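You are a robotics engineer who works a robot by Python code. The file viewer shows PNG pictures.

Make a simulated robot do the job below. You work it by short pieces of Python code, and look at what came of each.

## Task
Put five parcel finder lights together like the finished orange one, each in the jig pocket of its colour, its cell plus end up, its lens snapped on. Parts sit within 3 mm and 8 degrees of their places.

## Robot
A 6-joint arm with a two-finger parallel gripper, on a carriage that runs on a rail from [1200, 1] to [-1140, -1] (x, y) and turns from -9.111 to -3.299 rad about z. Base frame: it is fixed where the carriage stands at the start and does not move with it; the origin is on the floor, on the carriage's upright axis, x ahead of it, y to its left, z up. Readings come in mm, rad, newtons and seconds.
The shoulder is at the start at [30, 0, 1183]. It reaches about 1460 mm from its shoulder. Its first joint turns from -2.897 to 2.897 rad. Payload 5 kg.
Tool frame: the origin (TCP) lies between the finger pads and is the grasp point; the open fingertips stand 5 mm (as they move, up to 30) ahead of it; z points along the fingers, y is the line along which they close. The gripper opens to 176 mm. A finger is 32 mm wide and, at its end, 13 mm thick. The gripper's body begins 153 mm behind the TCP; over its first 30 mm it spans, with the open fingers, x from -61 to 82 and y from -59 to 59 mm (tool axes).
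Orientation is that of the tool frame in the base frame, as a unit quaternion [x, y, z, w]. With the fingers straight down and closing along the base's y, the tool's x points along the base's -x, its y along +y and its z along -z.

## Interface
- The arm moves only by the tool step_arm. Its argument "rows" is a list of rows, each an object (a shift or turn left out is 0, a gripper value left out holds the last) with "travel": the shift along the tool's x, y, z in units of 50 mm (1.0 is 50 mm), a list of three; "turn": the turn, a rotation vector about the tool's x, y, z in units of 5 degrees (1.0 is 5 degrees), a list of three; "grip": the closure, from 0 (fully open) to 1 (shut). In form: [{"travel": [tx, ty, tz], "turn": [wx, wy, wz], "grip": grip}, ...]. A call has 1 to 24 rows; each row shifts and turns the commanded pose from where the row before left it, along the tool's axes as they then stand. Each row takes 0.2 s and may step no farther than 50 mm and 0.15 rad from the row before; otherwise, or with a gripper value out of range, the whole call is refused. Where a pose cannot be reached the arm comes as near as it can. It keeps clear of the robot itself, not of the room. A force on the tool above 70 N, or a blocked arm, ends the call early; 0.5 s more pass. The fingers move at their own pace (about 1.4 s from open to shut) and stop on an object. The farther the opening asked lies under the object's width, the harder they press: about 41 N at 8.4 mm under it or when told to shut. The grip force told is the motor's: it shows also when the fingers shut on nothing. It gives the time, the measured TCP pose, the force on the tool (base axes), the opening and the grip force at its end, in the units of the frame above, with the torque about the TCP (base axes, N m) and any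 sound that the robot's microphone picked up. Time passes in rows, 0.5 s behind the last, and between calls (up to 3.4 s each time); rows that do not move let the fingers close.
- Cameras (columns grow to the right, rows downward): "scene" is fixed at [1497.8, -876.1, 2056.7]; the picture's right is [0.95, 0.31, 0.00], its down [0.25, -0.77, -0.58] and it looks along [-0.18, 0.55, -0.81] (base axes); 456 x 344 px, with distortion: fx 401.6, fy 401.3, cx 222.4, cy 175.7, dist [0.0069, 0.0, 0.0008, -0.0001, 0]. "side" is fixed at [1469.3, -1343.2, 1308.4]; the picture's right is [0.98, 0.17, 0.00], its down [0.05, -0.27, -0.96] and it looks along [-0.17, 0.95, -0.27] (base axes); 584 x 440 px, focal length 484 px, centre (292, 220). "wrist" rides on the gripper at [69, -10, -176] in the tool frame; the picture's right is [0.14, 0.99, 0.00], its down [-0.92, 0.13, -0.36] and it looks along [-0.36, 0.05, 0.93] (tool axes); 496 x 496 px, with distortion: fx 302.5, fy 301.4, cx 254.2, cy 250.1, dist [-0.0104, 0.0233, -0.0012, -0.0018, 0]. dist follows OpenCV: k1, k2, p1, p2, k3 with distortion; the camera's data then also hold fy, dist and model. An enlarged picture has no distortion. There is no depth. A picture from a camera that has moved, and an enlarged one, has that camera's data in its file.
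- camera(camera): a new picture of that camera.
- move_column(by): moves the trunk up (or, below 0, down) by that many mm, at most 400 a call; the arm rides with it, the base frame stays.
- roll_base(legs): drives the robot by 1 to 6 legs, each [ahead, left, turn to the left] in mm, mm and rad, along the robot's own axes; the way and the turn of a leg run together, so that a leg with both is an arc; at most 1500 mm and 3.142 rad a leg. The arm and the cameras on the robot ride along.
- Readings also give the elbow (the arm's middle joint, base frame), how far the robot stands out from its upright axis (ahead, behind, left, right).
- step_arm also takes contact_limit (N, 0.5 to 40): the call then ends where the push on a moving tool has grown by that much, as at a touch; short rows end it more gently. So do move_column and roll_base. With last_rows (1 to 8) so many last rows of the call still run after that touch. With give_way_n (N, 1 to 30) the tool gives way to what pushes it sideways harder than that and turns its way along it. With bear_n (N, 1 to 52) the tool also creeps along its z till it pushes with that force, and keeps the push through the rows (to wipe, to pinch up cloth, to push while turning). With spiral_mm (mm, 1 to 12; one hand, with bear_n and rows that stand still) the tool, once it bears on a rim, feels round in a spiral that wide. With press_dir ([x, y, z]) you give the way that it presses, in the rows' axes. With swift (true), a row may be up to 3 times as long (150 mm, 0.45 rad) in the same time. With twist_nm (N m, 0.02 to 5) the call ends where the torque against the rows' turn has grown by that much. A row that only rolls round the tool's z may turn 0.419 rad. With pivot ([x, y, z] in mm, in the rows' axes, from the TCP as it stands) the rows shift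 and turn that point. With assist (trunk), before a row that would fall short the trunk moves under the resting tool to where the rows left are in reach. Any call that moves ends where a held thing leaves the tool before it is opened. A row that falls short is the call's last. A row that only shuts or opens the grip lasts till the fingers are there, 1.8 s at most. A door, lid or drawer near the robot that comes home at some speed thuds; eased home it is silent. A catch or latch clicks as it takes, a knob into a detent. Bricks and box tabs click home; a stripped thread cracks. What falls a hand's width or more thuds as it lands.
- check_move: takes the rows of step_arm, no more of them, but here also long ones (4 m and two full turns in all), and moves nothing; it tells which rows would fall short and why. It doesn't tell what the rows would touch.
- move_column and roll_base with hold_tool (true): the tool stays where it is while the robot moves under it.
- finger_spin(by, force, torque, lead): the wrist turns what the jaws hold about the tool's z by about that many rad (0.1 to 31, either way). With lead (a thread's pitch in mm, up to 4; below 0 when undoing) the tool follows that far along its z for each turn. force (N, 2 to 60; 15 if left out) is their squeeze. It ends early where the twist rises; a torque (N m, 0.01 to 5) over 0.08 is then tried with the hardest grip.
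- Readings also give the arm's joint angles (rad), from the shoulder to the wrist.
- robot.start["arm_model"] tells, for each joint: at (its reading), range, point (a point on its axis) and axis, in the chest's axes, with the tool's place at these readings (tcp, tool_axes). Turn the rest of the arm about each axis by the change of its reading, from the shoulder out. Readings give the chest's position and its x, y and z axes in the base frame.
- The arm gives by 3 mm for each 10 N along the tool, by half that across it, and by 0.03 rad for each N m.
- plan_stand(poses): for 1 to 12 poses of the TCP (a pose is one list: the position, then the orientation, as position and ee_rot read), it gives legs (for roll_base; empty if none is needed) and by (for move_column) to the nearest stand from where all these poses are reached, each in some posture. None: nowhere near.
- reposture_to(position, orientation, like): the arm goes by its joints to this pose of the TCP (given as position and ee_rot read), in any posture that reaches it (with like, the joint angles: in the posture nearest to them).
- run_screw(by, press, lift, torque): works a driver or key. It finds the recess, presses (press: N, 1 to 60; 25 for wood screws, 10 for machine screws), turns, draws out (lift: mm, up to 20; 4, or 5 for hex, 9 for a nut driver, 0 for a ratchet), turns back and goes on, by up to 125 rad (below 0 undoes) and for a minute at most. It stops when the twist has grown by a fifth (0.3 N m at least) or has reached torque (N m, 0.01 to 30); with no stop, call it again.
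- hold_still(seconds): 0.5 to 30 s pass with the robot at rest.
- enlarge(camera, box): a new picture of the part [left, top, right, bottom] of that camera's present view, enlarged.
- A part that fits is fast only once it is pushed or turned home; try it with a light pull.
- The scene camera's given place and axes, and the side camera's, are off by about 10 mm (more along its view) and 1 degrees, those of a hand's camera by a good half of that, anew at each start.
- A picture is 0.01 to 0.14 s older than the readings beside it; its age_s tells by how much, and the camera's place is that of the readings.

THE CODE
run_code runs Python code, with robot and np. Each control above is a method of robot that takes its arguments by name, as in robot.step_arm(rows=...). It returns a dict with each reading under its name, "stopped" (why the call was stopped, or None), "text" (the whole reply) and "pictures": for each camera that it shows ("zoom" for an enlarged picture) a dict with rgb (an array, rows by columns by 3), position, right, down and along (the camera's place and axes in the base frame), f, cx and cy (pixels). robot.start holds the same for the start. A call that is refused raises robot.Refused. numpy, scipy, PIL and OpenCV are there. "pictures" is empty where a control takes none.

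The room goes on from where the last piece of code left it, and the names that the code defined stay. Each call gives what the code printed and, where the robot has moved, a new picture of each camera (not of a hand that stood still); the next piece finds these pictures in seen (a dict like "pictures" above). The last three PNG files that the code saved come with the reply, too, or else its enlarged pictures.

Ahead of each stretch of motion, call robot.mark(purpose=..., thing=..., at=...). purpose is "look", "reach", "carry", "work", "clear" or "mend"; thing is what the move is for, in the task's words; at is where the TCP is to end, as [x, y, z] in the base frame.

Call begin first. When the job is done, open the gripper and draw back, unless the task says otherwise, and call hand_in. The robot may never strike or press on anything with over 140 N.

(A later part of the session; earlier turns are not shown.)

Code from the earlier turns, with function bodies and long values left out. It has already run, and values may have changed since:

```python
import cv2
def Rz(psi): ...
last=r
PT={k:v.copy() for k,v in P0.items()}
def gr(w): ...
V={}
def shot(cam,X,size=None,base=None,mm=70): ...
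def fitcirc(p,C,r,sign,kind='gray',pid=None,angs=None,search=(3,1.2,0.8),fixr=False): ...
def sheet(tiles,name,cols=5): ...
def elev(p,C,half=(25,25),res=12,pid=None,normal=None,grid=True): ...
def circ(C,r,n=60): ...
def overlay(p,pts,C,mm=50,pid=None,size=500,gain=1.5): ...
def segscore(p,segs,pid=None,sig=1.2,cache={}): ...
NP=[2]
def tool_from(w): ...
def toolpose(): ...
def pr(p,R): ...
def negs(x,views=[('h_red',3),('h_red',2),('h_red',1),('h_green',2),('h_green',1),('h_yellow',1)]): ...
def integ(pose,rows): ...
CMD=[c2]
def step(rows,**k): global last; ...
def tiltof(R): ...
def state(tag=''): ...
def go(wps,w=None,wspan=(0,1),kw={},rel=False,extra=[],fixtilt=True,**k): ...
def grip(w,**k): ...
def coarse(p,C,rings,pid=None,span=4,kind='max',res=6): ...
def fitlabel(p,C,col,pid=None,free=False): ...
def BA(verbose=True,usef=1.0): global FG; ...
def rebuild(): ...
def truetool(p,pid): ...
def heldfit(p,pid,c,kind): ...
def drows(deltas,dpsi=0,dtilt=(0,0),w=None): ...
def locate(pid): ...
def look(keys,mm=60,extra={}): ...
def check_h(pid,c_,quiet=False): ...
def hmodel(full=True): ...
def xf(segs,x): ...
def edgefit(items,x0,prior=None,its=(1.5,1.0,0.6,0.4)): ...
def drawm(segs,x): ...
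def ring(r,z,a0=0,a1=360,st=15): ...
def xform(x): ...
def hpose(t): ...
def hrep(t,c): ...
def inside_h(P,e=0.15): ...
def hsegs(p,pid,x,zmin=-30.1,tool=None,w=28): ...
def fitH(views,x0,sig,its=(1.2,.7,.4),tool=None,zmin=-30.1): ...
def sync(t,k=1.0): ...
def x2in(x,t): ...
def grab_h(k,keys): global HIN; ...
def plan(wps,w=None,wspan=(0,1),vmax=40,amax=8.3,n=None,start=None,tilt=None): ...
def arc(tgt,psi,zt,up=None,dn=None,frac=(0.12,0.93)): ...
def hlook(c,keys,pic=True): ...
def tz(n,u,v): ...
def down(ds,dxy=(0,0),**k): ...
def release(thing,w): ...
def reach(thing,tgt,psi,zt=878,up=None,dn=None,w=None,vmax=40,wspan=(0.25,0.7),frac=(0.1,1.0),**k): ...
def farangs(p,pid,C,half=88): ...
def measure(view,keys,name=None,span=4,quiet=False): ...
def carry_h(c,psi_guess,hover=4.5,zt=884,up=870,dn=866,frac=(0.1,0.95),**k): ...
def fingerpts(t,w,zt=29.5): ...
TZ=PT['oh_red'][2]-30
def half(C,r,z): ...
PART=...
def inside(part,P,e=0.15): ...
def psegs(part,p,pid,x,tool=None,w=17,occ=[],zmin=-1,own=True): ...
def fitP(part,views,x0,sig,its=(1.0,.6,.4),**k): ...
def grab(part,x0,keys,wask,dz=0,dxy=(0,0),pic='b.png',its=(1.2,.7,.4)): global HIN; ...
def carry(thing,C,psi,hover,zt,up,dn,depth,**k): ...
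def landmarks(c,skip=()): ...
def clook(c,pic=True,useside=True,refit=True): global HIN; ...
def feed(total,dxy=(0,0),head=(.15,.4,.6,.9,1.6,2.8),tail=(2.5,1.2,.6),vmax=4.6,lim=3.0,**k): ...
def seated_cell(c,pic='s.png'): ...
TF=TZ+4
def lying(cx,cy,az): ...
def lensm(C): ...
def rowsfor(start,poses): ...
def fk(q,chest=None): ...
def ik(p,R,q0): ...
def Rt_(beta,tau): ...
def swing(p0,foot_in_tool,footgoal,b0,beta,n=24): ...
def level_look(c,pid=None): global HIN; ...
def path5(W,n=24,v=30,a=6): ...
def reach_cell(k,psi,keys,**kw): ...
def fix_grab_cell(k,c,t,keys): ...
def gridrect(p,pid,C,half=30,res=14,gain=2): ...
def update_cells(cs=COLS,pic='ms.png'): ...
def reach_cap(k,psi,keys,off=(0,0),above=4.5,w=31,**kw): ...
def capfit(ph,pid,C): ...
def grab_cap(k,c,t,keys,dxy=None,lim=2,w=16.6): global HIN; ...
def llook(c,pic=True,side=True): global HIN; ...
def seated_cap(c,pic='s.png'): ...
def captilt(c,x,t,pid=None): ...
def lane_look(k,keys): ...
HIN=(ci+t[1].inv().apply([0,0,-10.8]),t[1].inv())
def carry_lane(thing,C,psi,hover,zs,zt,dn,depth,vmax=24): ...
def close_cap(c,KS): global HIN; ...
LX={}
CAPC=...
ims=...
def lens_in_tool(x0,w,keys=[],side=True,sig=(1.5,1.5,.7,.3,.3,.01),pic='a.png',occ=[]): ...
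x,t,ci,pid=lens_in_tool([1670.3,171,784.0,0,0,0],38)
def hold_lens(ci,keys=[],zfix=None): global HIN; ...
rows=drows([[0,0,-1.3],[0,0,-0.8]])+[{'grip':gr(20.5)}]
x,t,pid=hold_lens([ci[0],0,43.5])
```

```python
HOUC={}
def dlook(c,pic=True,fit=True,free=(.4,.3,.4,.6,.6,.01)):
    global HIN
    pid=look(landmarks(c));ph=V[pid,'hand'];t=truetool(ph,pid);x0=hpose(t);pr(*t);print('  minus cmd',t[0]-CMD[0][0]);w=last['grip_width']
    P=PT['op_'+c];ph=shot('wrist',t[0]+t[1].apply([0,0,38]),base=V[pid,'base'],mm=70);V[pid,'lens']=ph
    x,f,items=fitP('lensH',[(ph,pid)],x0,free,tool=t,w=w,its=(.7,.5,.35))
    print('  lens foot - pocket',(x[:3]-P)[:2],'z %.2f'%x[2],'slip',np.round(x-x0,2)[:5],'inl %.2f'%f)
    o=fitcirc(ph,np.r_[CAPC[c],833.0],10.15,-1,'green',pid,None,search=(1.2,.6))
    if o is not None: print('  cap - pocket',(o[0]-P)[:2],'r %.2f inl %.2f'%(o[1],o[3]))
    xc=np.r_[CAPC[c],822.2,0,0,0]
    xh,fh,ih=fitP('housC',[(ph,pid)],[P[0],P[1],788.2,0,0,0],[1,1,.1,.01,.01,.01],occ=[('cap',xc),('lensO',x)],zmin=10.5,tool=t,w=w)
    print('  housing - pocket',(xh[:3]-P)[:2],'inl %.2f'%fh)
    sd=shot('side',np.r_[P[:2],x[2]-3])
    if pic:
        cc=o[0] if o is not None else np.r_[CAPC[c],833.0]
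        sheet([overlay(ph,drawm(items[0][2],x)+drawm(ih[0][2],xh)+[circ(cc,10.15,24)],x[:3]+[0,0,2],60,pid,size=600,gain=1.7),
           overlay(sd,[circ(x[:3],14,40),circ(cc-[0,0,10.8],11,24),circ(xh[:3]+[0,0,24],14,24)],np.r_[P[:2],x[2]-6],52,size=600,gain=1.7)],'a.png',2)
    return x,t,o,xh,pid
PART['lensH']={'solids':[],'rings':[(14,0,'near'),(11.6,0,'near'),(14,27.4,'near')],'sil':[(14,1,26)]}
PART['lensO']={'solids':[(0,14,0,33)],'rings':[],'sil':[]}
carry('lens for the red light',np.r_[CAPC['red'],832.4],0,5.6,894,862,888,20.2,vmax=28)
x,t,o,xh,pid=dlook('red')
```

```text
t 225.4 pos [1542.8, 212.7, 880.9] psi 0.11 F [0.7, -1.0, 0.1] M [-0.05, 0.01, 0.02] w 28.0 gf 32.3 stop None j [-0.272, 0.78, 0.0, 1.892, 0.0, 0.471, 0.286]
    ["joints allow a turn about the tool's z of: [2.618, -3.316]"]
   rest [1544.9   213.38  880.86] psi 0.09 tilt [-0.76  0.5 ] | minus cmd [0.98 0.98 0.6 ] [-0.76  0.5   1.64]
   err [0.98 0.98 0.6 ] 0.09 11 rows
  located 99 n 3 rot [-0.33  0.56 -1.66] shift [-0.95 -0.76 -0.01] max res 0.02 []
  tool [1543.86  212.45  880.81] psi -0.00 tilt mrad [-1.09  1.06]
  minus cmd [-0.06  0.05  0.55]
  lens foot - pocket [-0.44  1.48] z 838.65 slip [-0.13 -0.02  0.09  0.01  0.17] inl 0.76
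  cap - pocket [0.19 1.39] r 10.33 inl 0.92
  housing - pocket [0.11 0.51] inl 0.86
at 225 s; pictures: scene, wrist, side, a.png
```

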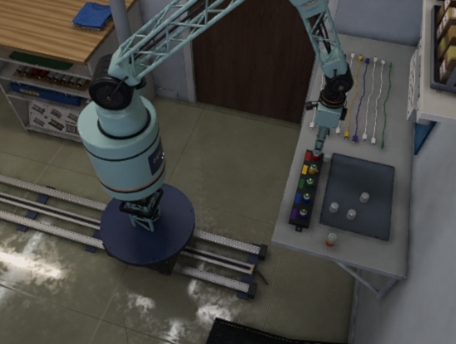

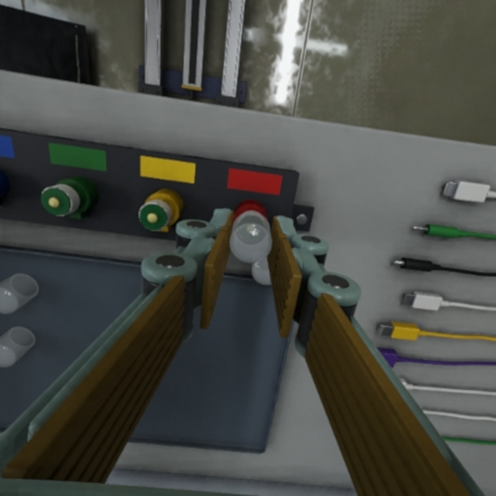

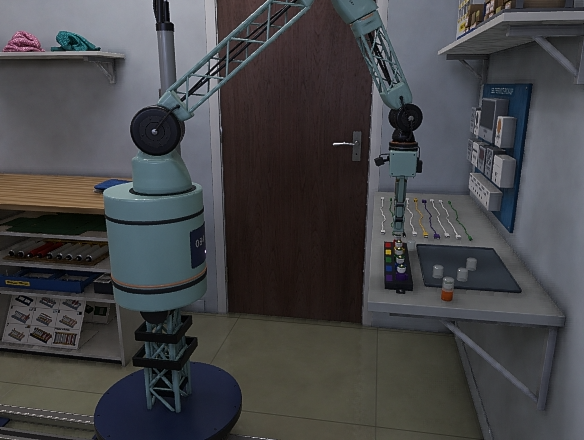

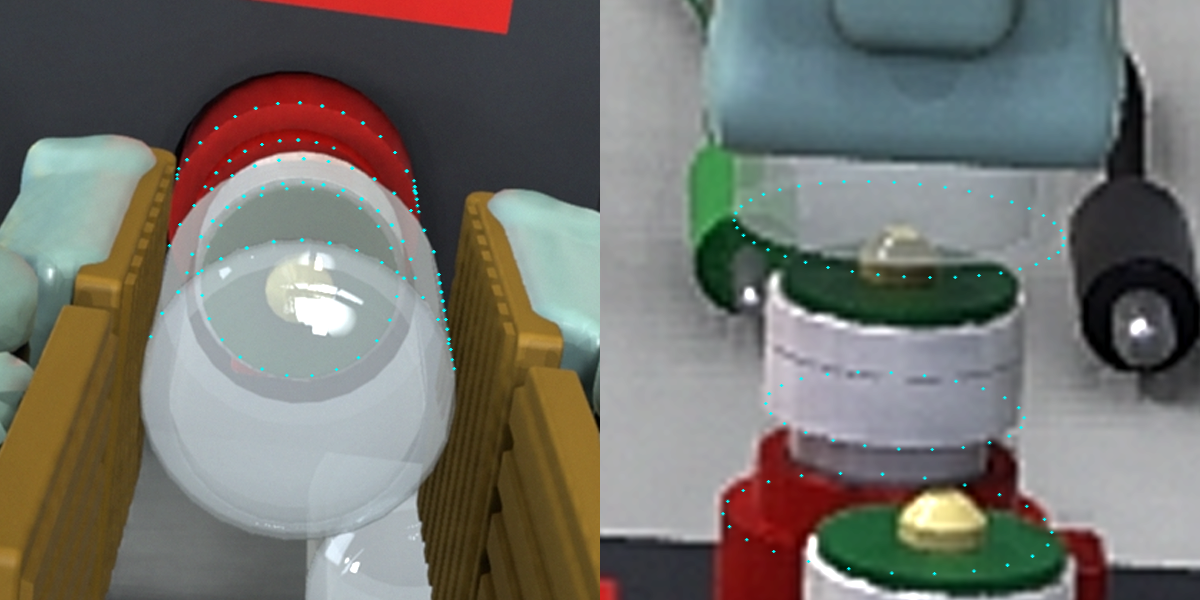

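```python
def lens_down(x,capxy,houxy,k=(0.6,1.0),lim=3,end=812.0,dtrim=None):
    z=x[2];zs=[z-0.4,z-1.4]
    zs+=list(np.linspace(z-1.4,833.4,max(2,int(np.ceil((z-1.4-833.4)/1.8))+1))[1:])
    zs+=[832.5,831.5,830.0,827.8,825.3,822.8,820.7,819.3,818.3,817.3,816.1,814.8,813.6,812.6,end]
    d0=(np.array(capxy)-x[:2])*k[0] if dtrim is None else np.array(dtrim);d1=(np.array(houxy)-np.array(capxy))*k[1]
    D=[];zp=z;done=0
    for i,zz in enumerate(zs):
        u=np.clip((830-zz)/(830-820.7),0,1);dd=d0*(i==0)+d1*(u-done);done=u;D.append([dd[0],dd[1],zz-zp]);zp=zz
    print('  trim',d0,'drift',d1,len(D),'rows')
    r=step(drows(D),contact_limit=lim);print([l for l in r['text'].split('\n') if 'sound' in l or 'click' in l or 'hear' in l]);return r
P=PT['op_red'][:2]
r=lens_down(x,P+[-0.05,1.3],P+[0.1,0.6],k=(0.8,1.0))
x,t,o,xh,pid=dlook('red')
```

```text
trim [ 0.31 -0.15] drift [ 0.15 -0.7 ] 20 rows
t 230.0 pos [1545.2, 211.1, 856.0] psi 0.11 F [-0.1, -1.1, -0.3] M [-0.03, 0.0, 0.01] w 28.0 gf 31.6 stop stopped in row 20: the force on the tool changed by as much as was asked; the commanded pose now lies on the row's line, as far along as the tool got j [-0.271, 0.815, 0.0, 1.892, -0.002, 0.436, 0.286]
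    ["joints allow a turn about the tool's z of: [2.618, -3.316]", 'heard: snap', "stopped in row 20: the force on the tool changed by as much as was asked; the commanded pose now lies on the row's line, as far along as the tool got"]
['heard: snap']
  located 100 n 3 rot [-0.63 -0.33 -0.36] shift [ 0.49 -1.51  0.23] max res 0.02 []
  tool [1544.58  211.54  855.12] psi 0.03 tilt mrad [-1.01  0.01]
  minus cmd [ 0.2  -0.01  1.5 ]
  lens foot - pocket [0.23 0.58] z 813.69 slip [-0.23 -0.02  0.83  0.03  0.1 ] inl 0.96
  cap - pocket [0.6  0.84] r 10.22 inl 0.91
Traceback (most recent call last):
  File "code126", line 11, in dlook
    xh,fh,ih=fitP('housC',[(ph,pid)],[P[0],P[1],788.2,0,0,0],[1,1,.1,.01,.01,.01],occ=[('cap',xc),('lensO',x)],zmin=10.5,tool=t,w=w)
             ~~~~^^^^^^^^^^^^^^^^^^^^^^^^^^^^^^^^^^^^^^^^^^^^^^^^^^^^^^^^^^^^^^^^^^^^^^^^^^^^^^^^^^^^^^^^^^^^^^^^^^^^^^^^^^^^^^^^^^^
  File "code61", line 37, in fitP
    x,f,n=edgefit(items,x,prior=(np.array(x0,float),np.array(sig)),its=its if rep==0 else its[1:])
          ~~~~~~~^^^^^^^^^^^^^^^^^^^^^^^^^^^^^^^^^^^^^^^^^^^^^^^^^^^^^^^^^^^^^^^^^^^^^^^^^^^^^^^^^
  File "code29", line 37, in edgefit
    s=least_squares(f,x,loss='cauchy',f_scale=max(1,sr*2));x=s.x
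  File "code29", line 34, in f
    X=x[:3]+Rot.from_euler('xyz',x[3:],degrees=True).apply(Ms)
            ~~~~~~~~~~~~~~~~~~~~~~~~~~~~~~~~~~~~~~~~~~~~~~^^^^
ValueError: Expected input of shape (3,) or (P, 3), got (0,).
at 230 s; pictures: scene, wrist, side, 1216_zoom.png, 1217_zoom.png, 1218_zoom.png
```

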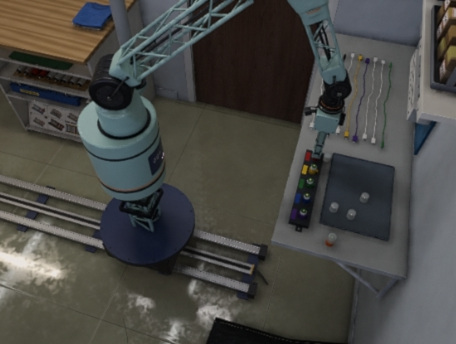

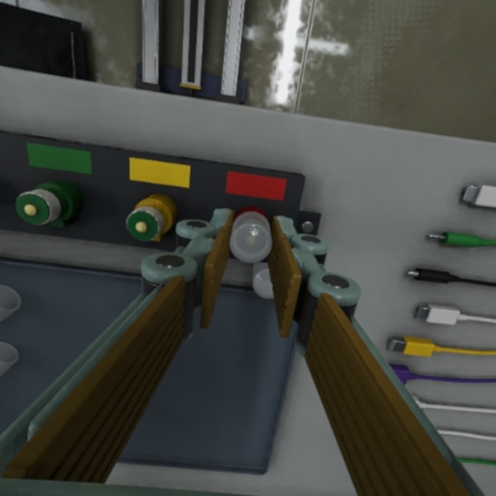

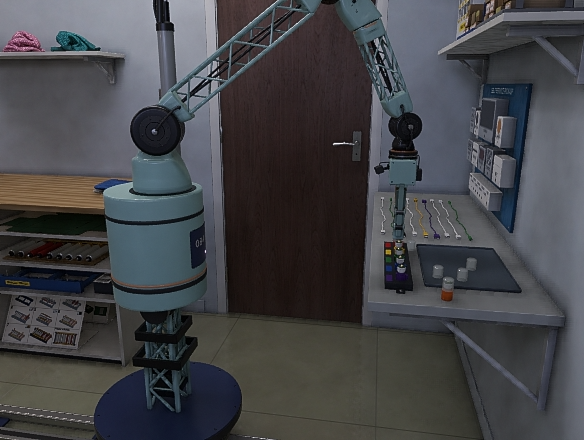

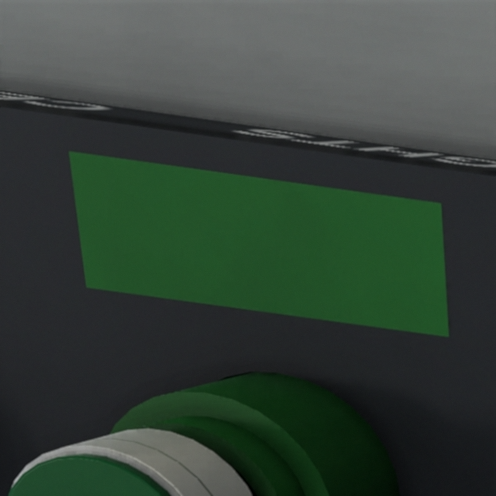

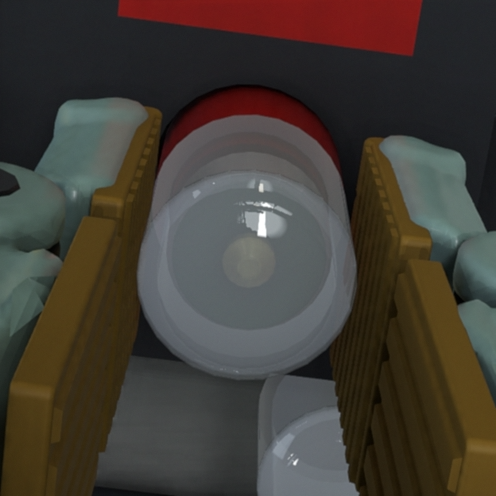

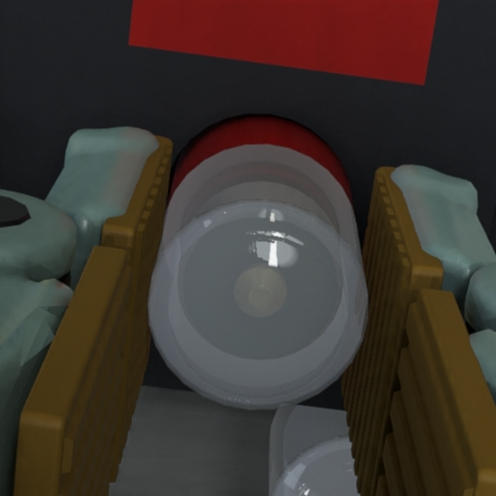

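```python
print(last['text'])
def joint(c,name='a.png',extra=[]):
    P=PT['op_'+c];sd=shot('side',P+[0,0,15]);sc=shot('scene',P+[0,0,15])
    T=[elev(sd,P+[0,0,16],(24,26),12),elev(sc,P+[0,0,16],(24,26),12)]
    sheet(T+extra,name,3);return sd,sc
sd0,sc0=joint('red')
```

```text
time: 230.0
position: [1545.2, 211.1, 856.0]
ee_rot: [-0.001, 1.0, 0.0, -0.001]
wrist_force: [-0.1, -1.1, -0.3]
moment: [-0.03, 0.0, 0.01]
grip_width: 28.0
grip_force: 31.6
joint angles: [-0.271, 0.815, 0.0, 1.892, -0.002, 0.436, 0.286]
elbow: [1314.4, 143.4, 1595.3]
joints allow a turn about the tool's z of: [2.618, -3.316]
trunk travel left (down, up): [-150.0, 200.0]
robot x, y, heading: [804.9, 0.0, 0.018]
stands out: [811.0, 2174.0, 339.0, 247.0]
chest position: [802.2, 1.4, 1183.4]
chest axes: [[0.9999, 0.0161, 0.0], [-0.0161, 0.9999, 0.0], [0.0, 0.0, 1.0]]
heard: snap
stopped in row 20: the force on the tool changed by as much as was asked; the commanded pose now lies on the row's line, as far along as the tool got
at 230 s; pictures: a.png
```

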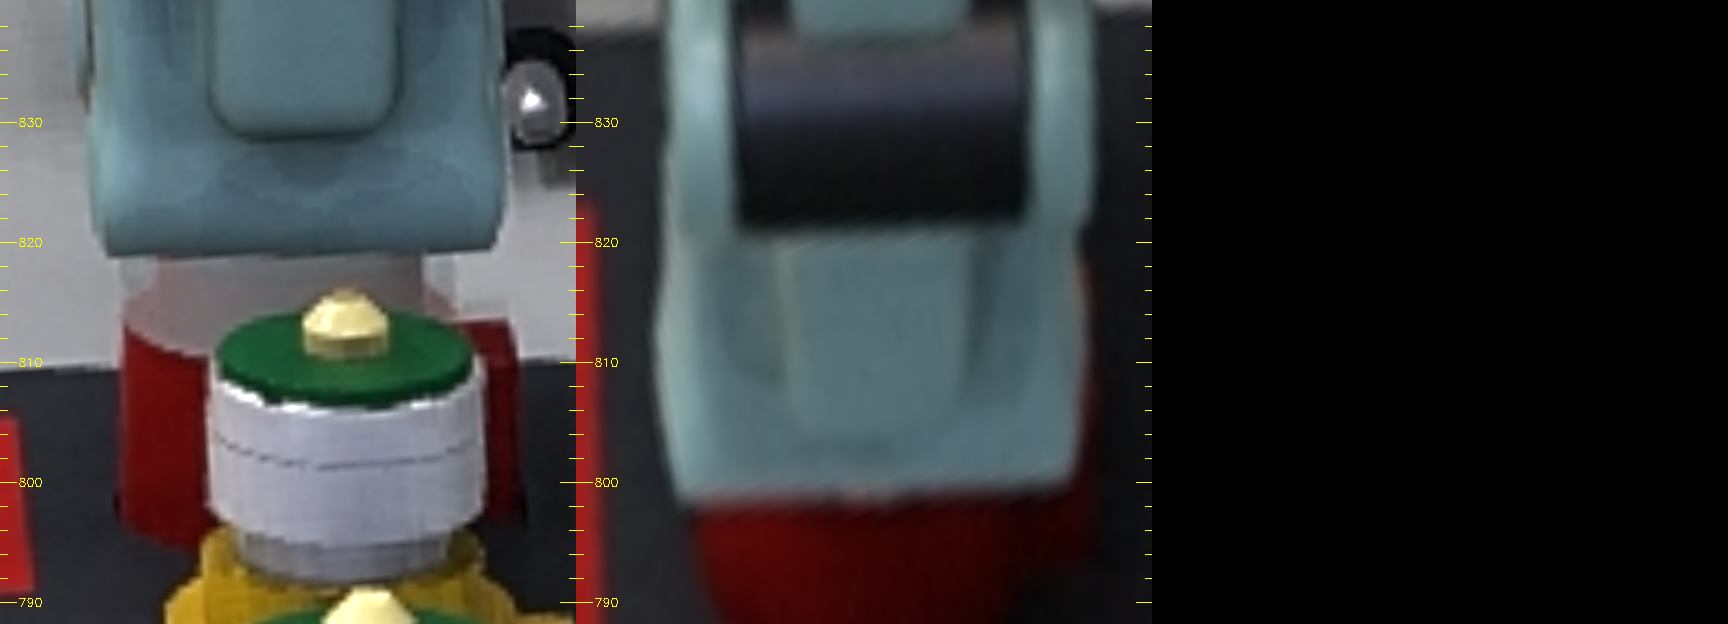

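```python
T=[]
for c in ('red','yellow','green','purple'):
    P=PT['op_'+c];T.append(elev(shot('side',P+[0,0,12]),P+[4,0,10],(21,14),14))
sheet(T,'a.png',2)
```

```text
at 230 s; pictures: a.png
```

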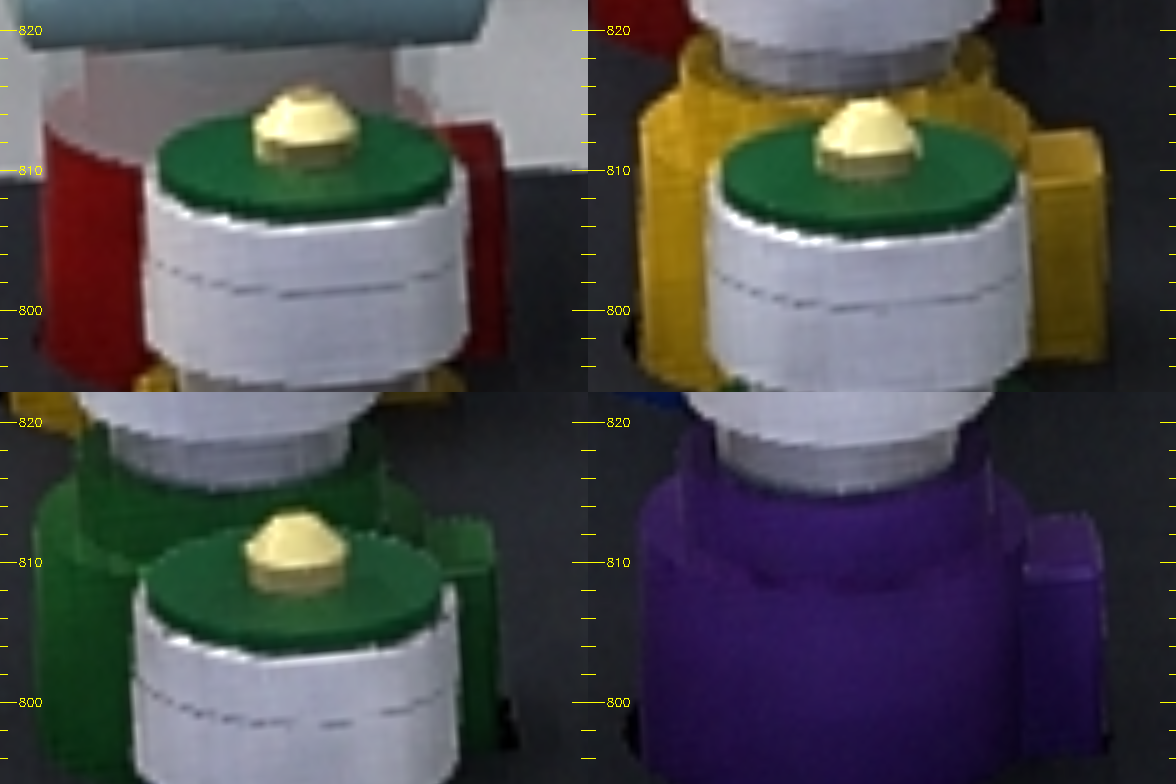

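```python
def pull(c,t,h=4.0):
    CMD[0]=t;p=t[0]
    robot.mark(purpose='work',thing='lens of the %s light (light pull)'%c,at=[float(p[0]),float(p[1]),float(p[2]+h)])
    P=PT['op_'+c];T=[elev(shot('side',P+[0,0,12]),P+[3,0,13],(21,17),14)]
    r=step(drows([[0,0,h*.3],[0,0,h*.45],[0,0,h*.25]]))
    T.append(elev(shot('side',P+[0,0,12]),P+[3,0,13],(21,17),14));sheet(T,'a.png',2)
    pid=look(landmarks(c));t2=truetool(V[pid,'hand'],pid);pr(*t2);print('  rose',t2[0]-t[0]);return t2
t2=pull('red',t)
```

```text
t 231.0 pos [1544.8, 211.0, 860.1] psi 0.11 F [0.1, 0.1, 0.1] M [0.02, -0.04, 0.02] w 28.0 gf 31.8 stop None j [-0.271, 0.806, 0.0, 1.895, -0.002, 0.438, 0.286]
    ["joints allow a turn about the tool's z of: [2.618, -3.316]"]
  located 101 n 3 rot [-0.12  0.03 -1.4 ] shift [-0.13 -0.54  0.62] max res 0.02 []
  tool [1543.85  211.22  860.08] psi 0.01 tilt mrad [-0.92 -1.03]
  rose [ -0.01  -1.23 -20.73]
at 231 s; pictures: scene, wrist, side, a.png
```

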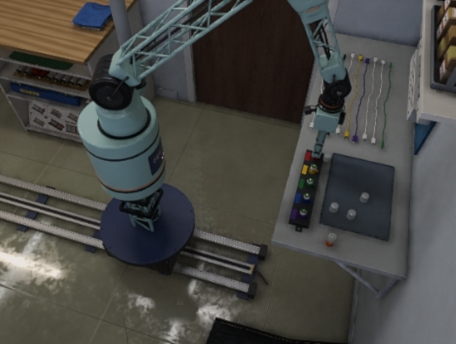

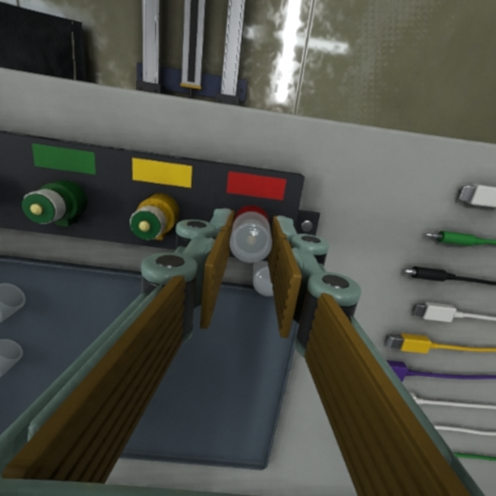

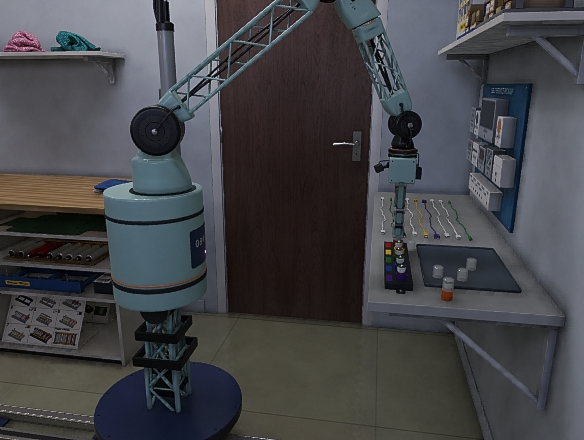

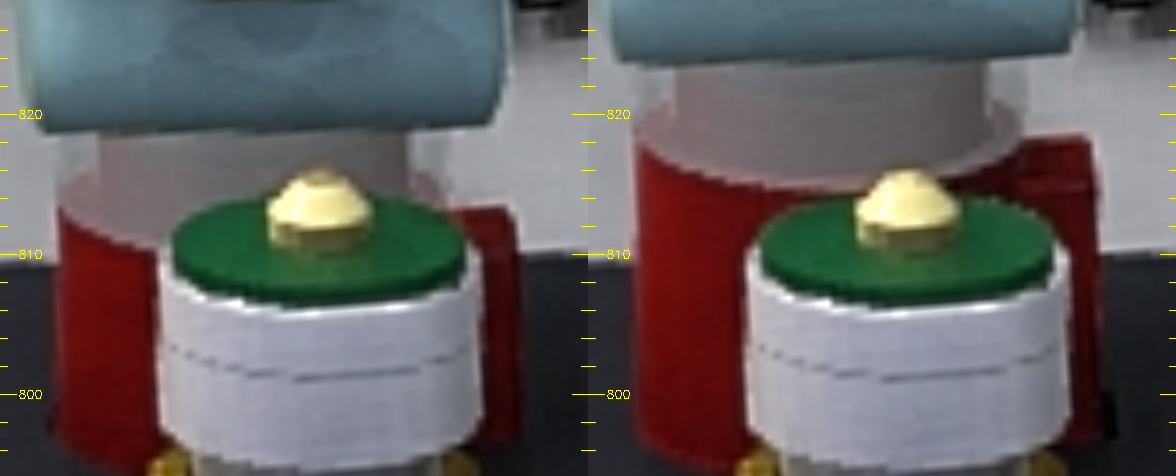

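```python
def reseat(c,t2,h=5.0,lim=8,w=38):
    CMD[0]=t2;p=t2[0]
    robot.mark(purpose='work',thing='lens of the %s light (press home)'%c,at=[float(p[0]),float(p[1]),float(p[2]-h)])
    n=int(np.ceil((h-1)/1.6));r=down([(h-1)/n]*n+[1.0]*6,contact_limit=lim)
    pid=look(landmarks(c));t=truetool(V[pid,'hand'],pid);pr(*t);CMD[0]=t;print('  sank',t[0]-p,'lens foot z %.2f'%(t[0][2]-HIN[0][2]))
    assert r['stopped'] and t[0][2]-HIN[0][2]<814.2
    release('lens of the %s light'%c,w)
    P=PT['op_'+c];pid=look(landmarks(c));t=truetool(V[pid,'hand'],pid)
    ph=shot('wrist',P+[0,0,24],base=V[pid,'base'],mm=70)
    sheet([cv2.resize(elev(shot('side',P+[0,0,12]),P+[3,0,13],(21,21),14),(588,588)),overlay(ph,[circ(P+[0,0,14.1],14,30)],P+[0,0,24],60,pid,size=588,gain=1.7)],'a.png',2)
    return t
t=reseat('red',t2)
```

```text
t 233.2 pos [1543.3, 212.2, 854.8] psi 0.11 F [-0.5, 0.6, 1.0] M [0.01, 0.01, 0.0] w 28.0 gf 32.1 stop stopped in row 9: the force on the tool changed by as much as was asked; the commanded pose now lies on the row's line, as far along as the tool got j [-0.271, 0.815, 0.0, 1.894, 0.0, 0.433, 0.286]
    ["joints allow a turn about the tool's z of: [2.618, -3.316]", "stopped in row 9: the force on the tool changed by as much as was asked; the commanded pose now lies on the row's line, as far along as the tool got"]
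  located 102 n 3 rot [ 0.41  0.38 -1.65] shift [-0.63  0.05 -0.05] max res 0.02 []
  tool [1544.19  211.2   854.53] psi 0.01 tilt mrad [-0.95  1.56]
  sank [ 0.34 -0.02 -5.55] lens foot z 812.27
t 233.7 pos [1543.3, 212.2, 854.7] psi 0.11 F [0.3, 1.0, 1.0] M [-0.01, -0.01, -0.03] w 38.1 gf 0.6 stop None j [-0.271, 0.815, 0.0, 1.894, 0.0, 0.433, 0.284]
    ['mean force: [0.18, -0.33, 0.53]', "joints allow a turn about the tool's z of: [2.618, -3.316]"]
  located 103 n 3 rot [ 0.25  0.41 -1.58] shift [-0.68  0.06 -0.09] max res 0.01 []
at 234 s; pictures: scene, wrist, side, a.png
```

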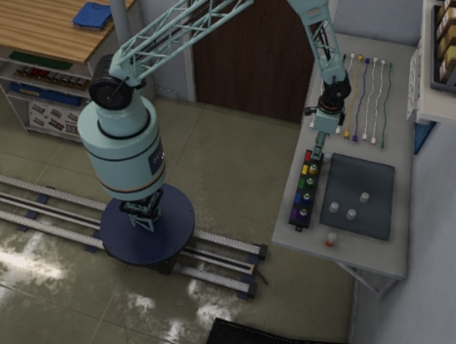

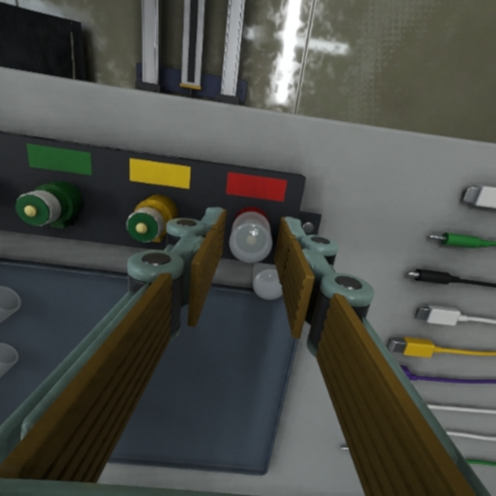

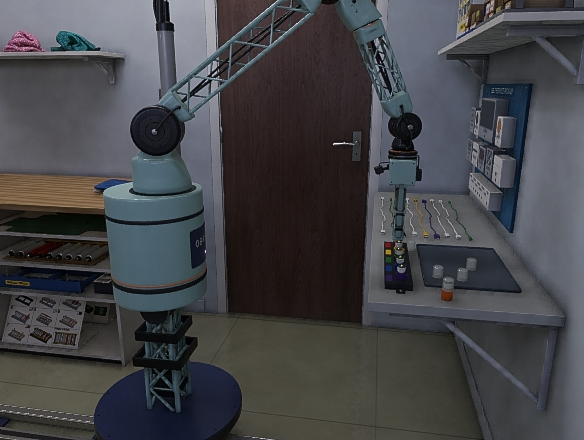

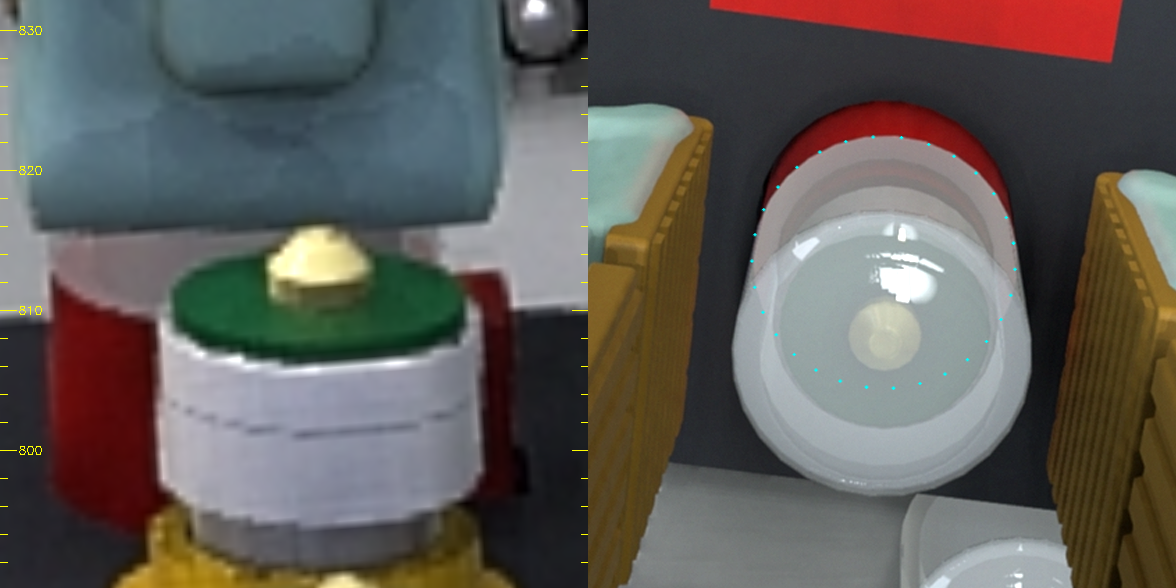

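```python
pid=NP[0]
C=np.r_[1590.4,230,779.5];pw=shot('wrist',C+[0,0,14],base=V[pid,'base'],mm=70)
vs=[(shot('side',C+[0,0,15]),None),(shot('scene',C+[0,0,15]),None),(pw,pid)]
xr=np.r_[PT['op_red'][:2],812.2,0,0,0]
items=None
x,f,items=fitP('lens',vs,[*C,0,0,0],[1,1,.6,.01,.01,.01],its=(1.5,.9,.5),tool=t,w=38,occ=[('lensO',xr)]);print(x,f);LX['d1']=x
ims=[overlay(p,drawm(s,x),C+[0,0,15],64,pd,size=420,gain=1.6) for p,pd,s in items]
def meas_light(c,pid,t,w):
    P=PT['op_'+c];p=shot('wrist',P+[0,0,22],base=V[pid,'base'],mm=66)
    xc=np.r_[CAPC[c],822.2,0,0,0]
    x,f,items=fitP('housC',[(p,pid)],[P[0],P[1],788.2,0,0,0],[1,1,.1,.01,.01,.01],occ=[('cap',xc)],zmin=10.5,tool=t,w=w)
    o=capfit(p,pid,np.r_[CAPC[c],833.0])
    print(c,'housing',x[:3]-P,'inl %.2f'%f,'cap',o[0]-P,'r %.2f inl %.2f'%(o[1],o[3]))
    return overlay(p,drawm(items[0][2],x)+[circ(o[0],10.15,30)],P+[0,0,22],56,pid,size=420,gain=2)
ims+=[meas_light(c,pid,t,38) for c in ('yellow','green')]
sheet(ims,'a.png',3)
```

```text
[1590.3   232.93  779.41   -0.68    0.     -0.  ] 0.5025380710659898
yellow housing [ 1.02 -0.38 -9.93] inl 0.69 cap [ 1.53 -0.97 34.85] r 10.22 inl 1.00
green housing [-0.2  -0.08 -9.92] inl 0.78 cap [-0.4  -0.23 34.87] r 10.27 inl 0.88
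at 234 s; pictures: a.png
```

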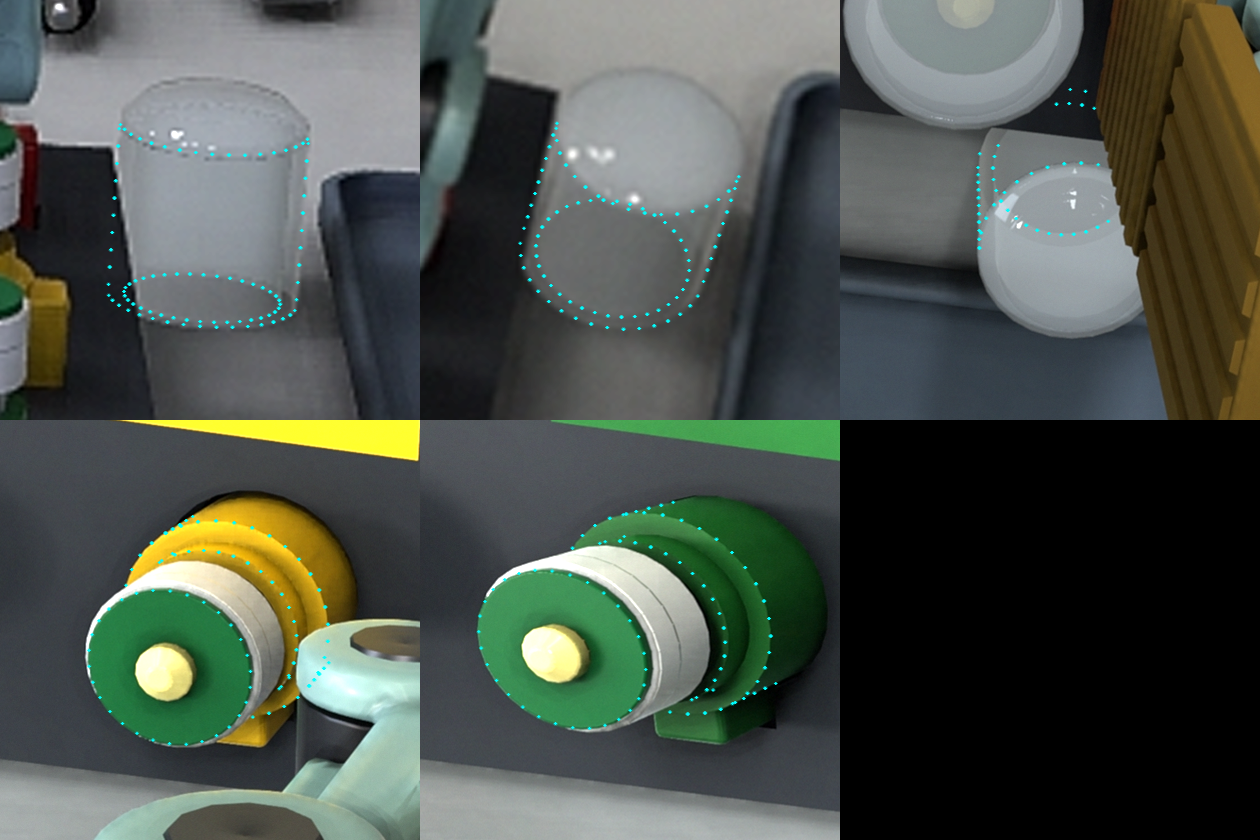

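```python
CMD[0]=t
robot.mark(purpose='reach',thing='lens',at=[1595.2,232.3,822.5])
go([[1562,211.3,859,0],[1580,213,861,0],[1592,226,857,0],[1595.2,232.0,846,0],[1595.2,232.3,822.5,0]],vmax=22)
x,t,ci,pid=lens_in_tool([1590.3,232.3,779.6,0,0,0],38,keys=['t_red','t_yellow','t_green'])
```

```text
t 235.7 pos [1594.9, 232.9, 822.5] psi 0.11 F [0.8, 1.1, 0.4] M [0.01, 0.01, 0.0] w 38.1 gf 0.1 stop None j [-0.279, 0.902, 0.0, 1.752, 0.0, 0.489, 0.295]
    ["joints allow a turn about the tool's z of: [2.618, -3.316]"]
   rest [1595.83  233.85  822.65] psi 0.14 tilt [-1.86  1.93] | minus cmd [0.63 1.55 0.15] [-1.86  1.93  2.52]
   err [0.63 1.55 0.15] 0.14 8 rows
  located 104 n 2 rot [-0.18  0.24 -1.63] shift [-0.48 -0.49 -0.55] max res 0.03 []
  tool [1595.33  233.21  822.08] psi 0.05 tilt mrad [-2.04  2.17]
  lens [1590.79  233.    777.71   -0.07    0.29    0.  ] inl 0.94 foot in tool [ 4.44 -0.12 44.38] minus cmd [ 0.13  0.91 -0.42]
at 236 s; pictures: scene, wrist, side, a.png
```

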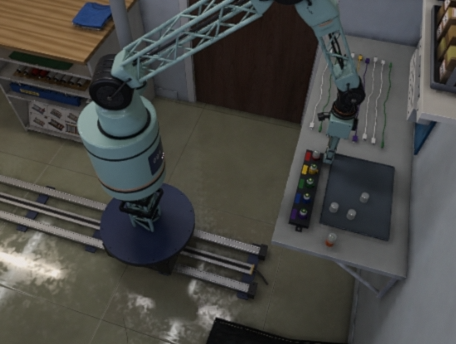

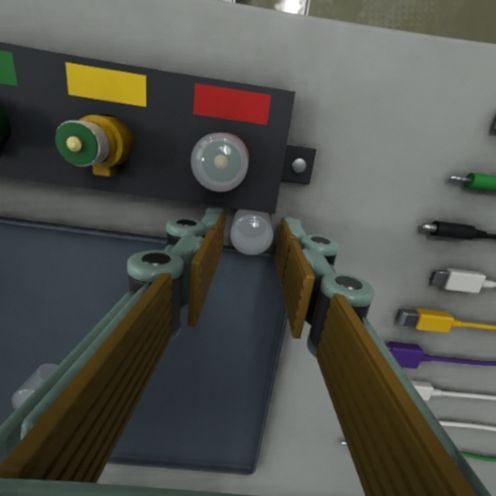

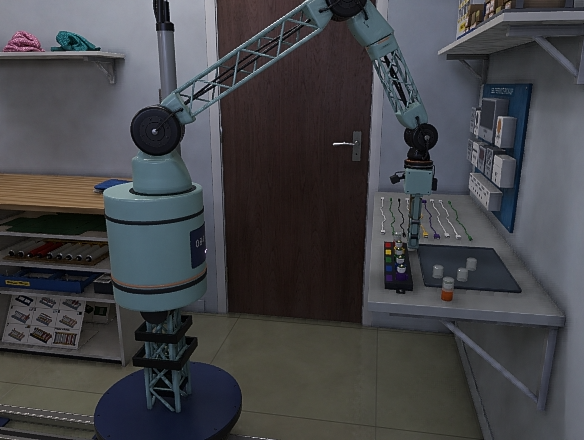

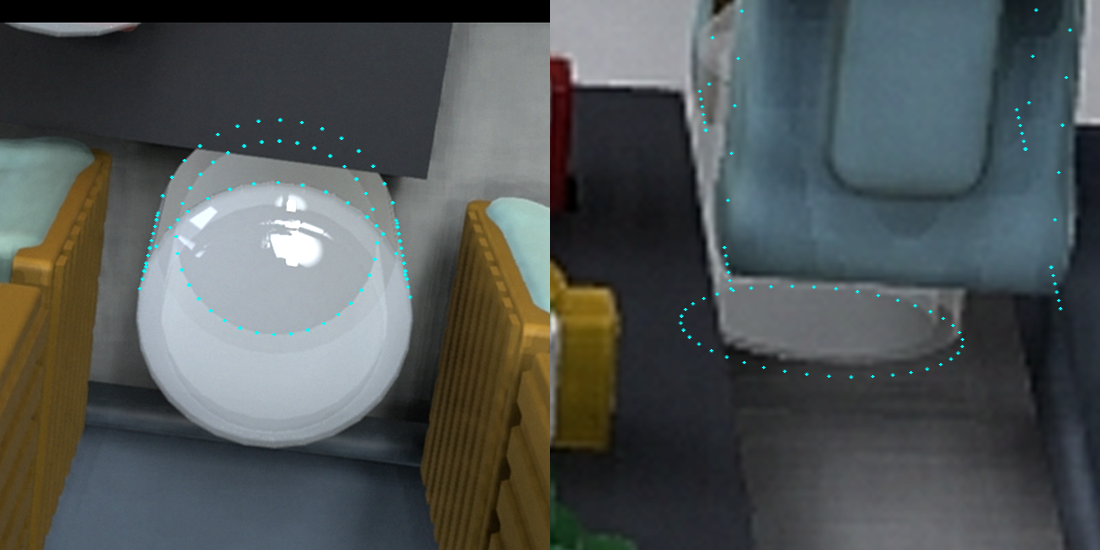

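```python
def hold_lens(ci,keys=[],sz=.4):
    global HIN
    pid=look(keys);t=truetool(V[pid,'hand'],pid);w=last['grip_width'];ph=shot('wrist',t[0]+t[1].apply([ci[0],0,32]),base=V[pid,'base'],mm=66)
    x0=np.r_[t[0]+t[1].apply(ci),0,0,0]
    x,f,items=fitP('lens',[(ph,pid)],x0,(1,.5,sz*.2,1,1,.01),tool=t,w=w,its=(1.2,.8,.5,.35))
    HIN=x2in(x,t);pr(*t);print('  held: foot in tool',HIN[0],'tilt',x[3:5],'inl %.2f'%f)
    sd=shot('side',x[:3]+[0,0,6])
    sheet([overlay(ph,drawm(items[0][2],x),x[:3]+[0,0,14],60,pid,size=550,gain=1.7),overlay(sd,[circ(x[:3],14,40)]+fingerpts(t,w,29.8),x[:3]+[0,0,6],56,size=550,gain=1.6)],'b.png',2)
    return x,t,pid,f
def dlook(c,pic=True,free=(.4,.3,.1,.6,.6,.01)):
    global HIN
    pid=look(landmarks(c));ph=V[pid,'hand'];t=truetool(ph,pid);x0=hpose(t);pr(*t);print('  minus cmd',t[0]-CMD[0][0]);w=last['grip_width']
    P=PT['op_'+c];ph=shot('wrist',t[0]+t[1].apply([0,0,38]),base=V[pid,'base'],mm=70);V[pid,'lens']=ph
    x,f,items=fitP('lensH',[(ph,pid)],x0,free,tool=t,w=w,its=(.7,.5,.35))
    print('  lens foot - pocket',(x[:3]-P)[:2],'z %.2f'%x[2],'slip',np.round(x-x0,2)[:5],'inl %.2f'%f)
    o=fitcirc(ph,np.r_[CAPC[c],833.0],10.15,-1,'green',pid,None,search=(1.2,.6))
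    if o is not None: print('  cap - pocket',(o[0]-P)[:2],'r %.2f inl %.2f'%(o[1],o[3]))
    xc=np.r_[CAPC[c],822.2,0,0,0];xh=np.r_[P[:2],788.2,0,0,0];hp=[]
    if x[2]>828:
        xh,fh,ih=fitP('housC',[(ph,pid)],xh,[1,1,.1,.01,.01,.01],occ=[('cap',xc),('lensO',x)],zmin=10.5,tool=t,w=w);hp=drawm(ih[0][2],xh)
        print('  housing - pocket',(xh[:3]-P)[:2],'inl %.2f'%fh)
    sd=shot('side',np.r_[P[:2],x[2]-3])
    if pic:
        cc=o[0] if o is not None else np.r_[CAPC[c],833.0]
        sheet([overlay(ph,drawm(items[0][2],x)+hp+[circ(cc,10.15,24)],x[:3]+[0,0,2],60,pid,size=600,gain=1.7),
           overlay(sd,[circ(x[:3],14,40),circ(cc-[0,0,10.8],11,24),circ(xh[:3]+[0,0,24],14,24)],np.r_[P[:2],x[2]-6],52,size=600,gain=1.7)],'a.png',2)
    return x,t,o,xh,pid
sync(t,0.5)
grip(20.5)
x,t,pid,f=hold_lens([4.9,0,43.0],keys=['t_red','t_yellow'])
assert abs(last['grip_width']-28)<0.7 and f>0.6
CAPC['yellow']=PT['op_yellow'][:2]+[1.25,-0.45]
tgt=np.r_[CAPC['yellow'],838.0]-Rz(0).apply(HIN[0]);p=CMD[0][0];print(tgt)
robot.mark(purpose='carry',thing='lens for the yellow light',at=[float(tgt[0]),float(tgt[1]),float(tgt[2]-25.8)])
go([[p[0]+1.5,p[1],846,0],[p[0]+1,p[1]-14,876,0],[p[0]-14,p[1]-56,892,0],[tgt[0]+1.5,tgt[1]+2.5,888,0],[*tgt,0]],vmax=26)
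x,t,o,xh,pid=dlook('yellow')
```

```text
t 236.8 pos [1594.8, 232.8, 822.8] psi 0.11 F [0.9, 0.7, 1.1] M [0.01, -0.02, 0.03] w 27.6 gf 24.5 stop None j [-0.279, 0.901, 0.0, 1.756, 0.0, 0.482, 0.293]
    ['mean force: [-0.11, -0.1, -0.02]', "joints allow a turn about the tool's z of: [2.618, -3.316]"]
  located 105 n 2 rot [-0.07  0.22 -0.9 ] shift [-0.38  0.13  0.36] max res 0.02 []
  tool [1595.26  233.04  822.44] psi 0.02 tilt mrad [ 1.11 -2.51]
  held: foot in tool [ 4.89 -0.03 44.48] tilt [-0.08  0.55] inl 0.92
[1550.73  138.47  882.48]
t 239.2 pos [1550.2, 138.4, 882.3] psi 0.11 F [0.7, 0.3, -0.3] M [-0.01, -0.02, -0.02] w 27.6 gf 24.4 stop None j [-0.171, 0.768, 0.0, 1.922, 0.0, 0.449, 0.185]
    ["joints allow a turn about the tool's z of: [2.793, -3.142]"]
   rest [1551.38  137.19  881.44] psi 0.10 tilt [-1.31 -2.25] | minus cmd [ 0.65 -1.28 -1.04] [-1.31 -2.24  1.73]
   err [ 0.65 -1.28 -1.04] 0.10 10 rows
  located 106 n 4 rot [ 0.79  0.34 -1.46] shift [-0.51  0.97  0.13] max res 0.01 []
  tool [1550.82  138.19  881.56] psi 0.02 tilt mrad [-0.52 -1.9 ]
  minus cmd [ 0.09 -0.28 -0.93]
  lens foot - pocket [ 1.26 -0.78] z 837.06 slip [-0.16 -0.03 -0.01 -0.1   0.29] inl 0.76
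  cap - pocket [ 1.32 -0.59] r 10.27 inl 0.94
  housing - pocket [ 0.99 -0.05] inl 0.76
at 239 s; pictures: scene, wrist, side, b.png, a.png
```

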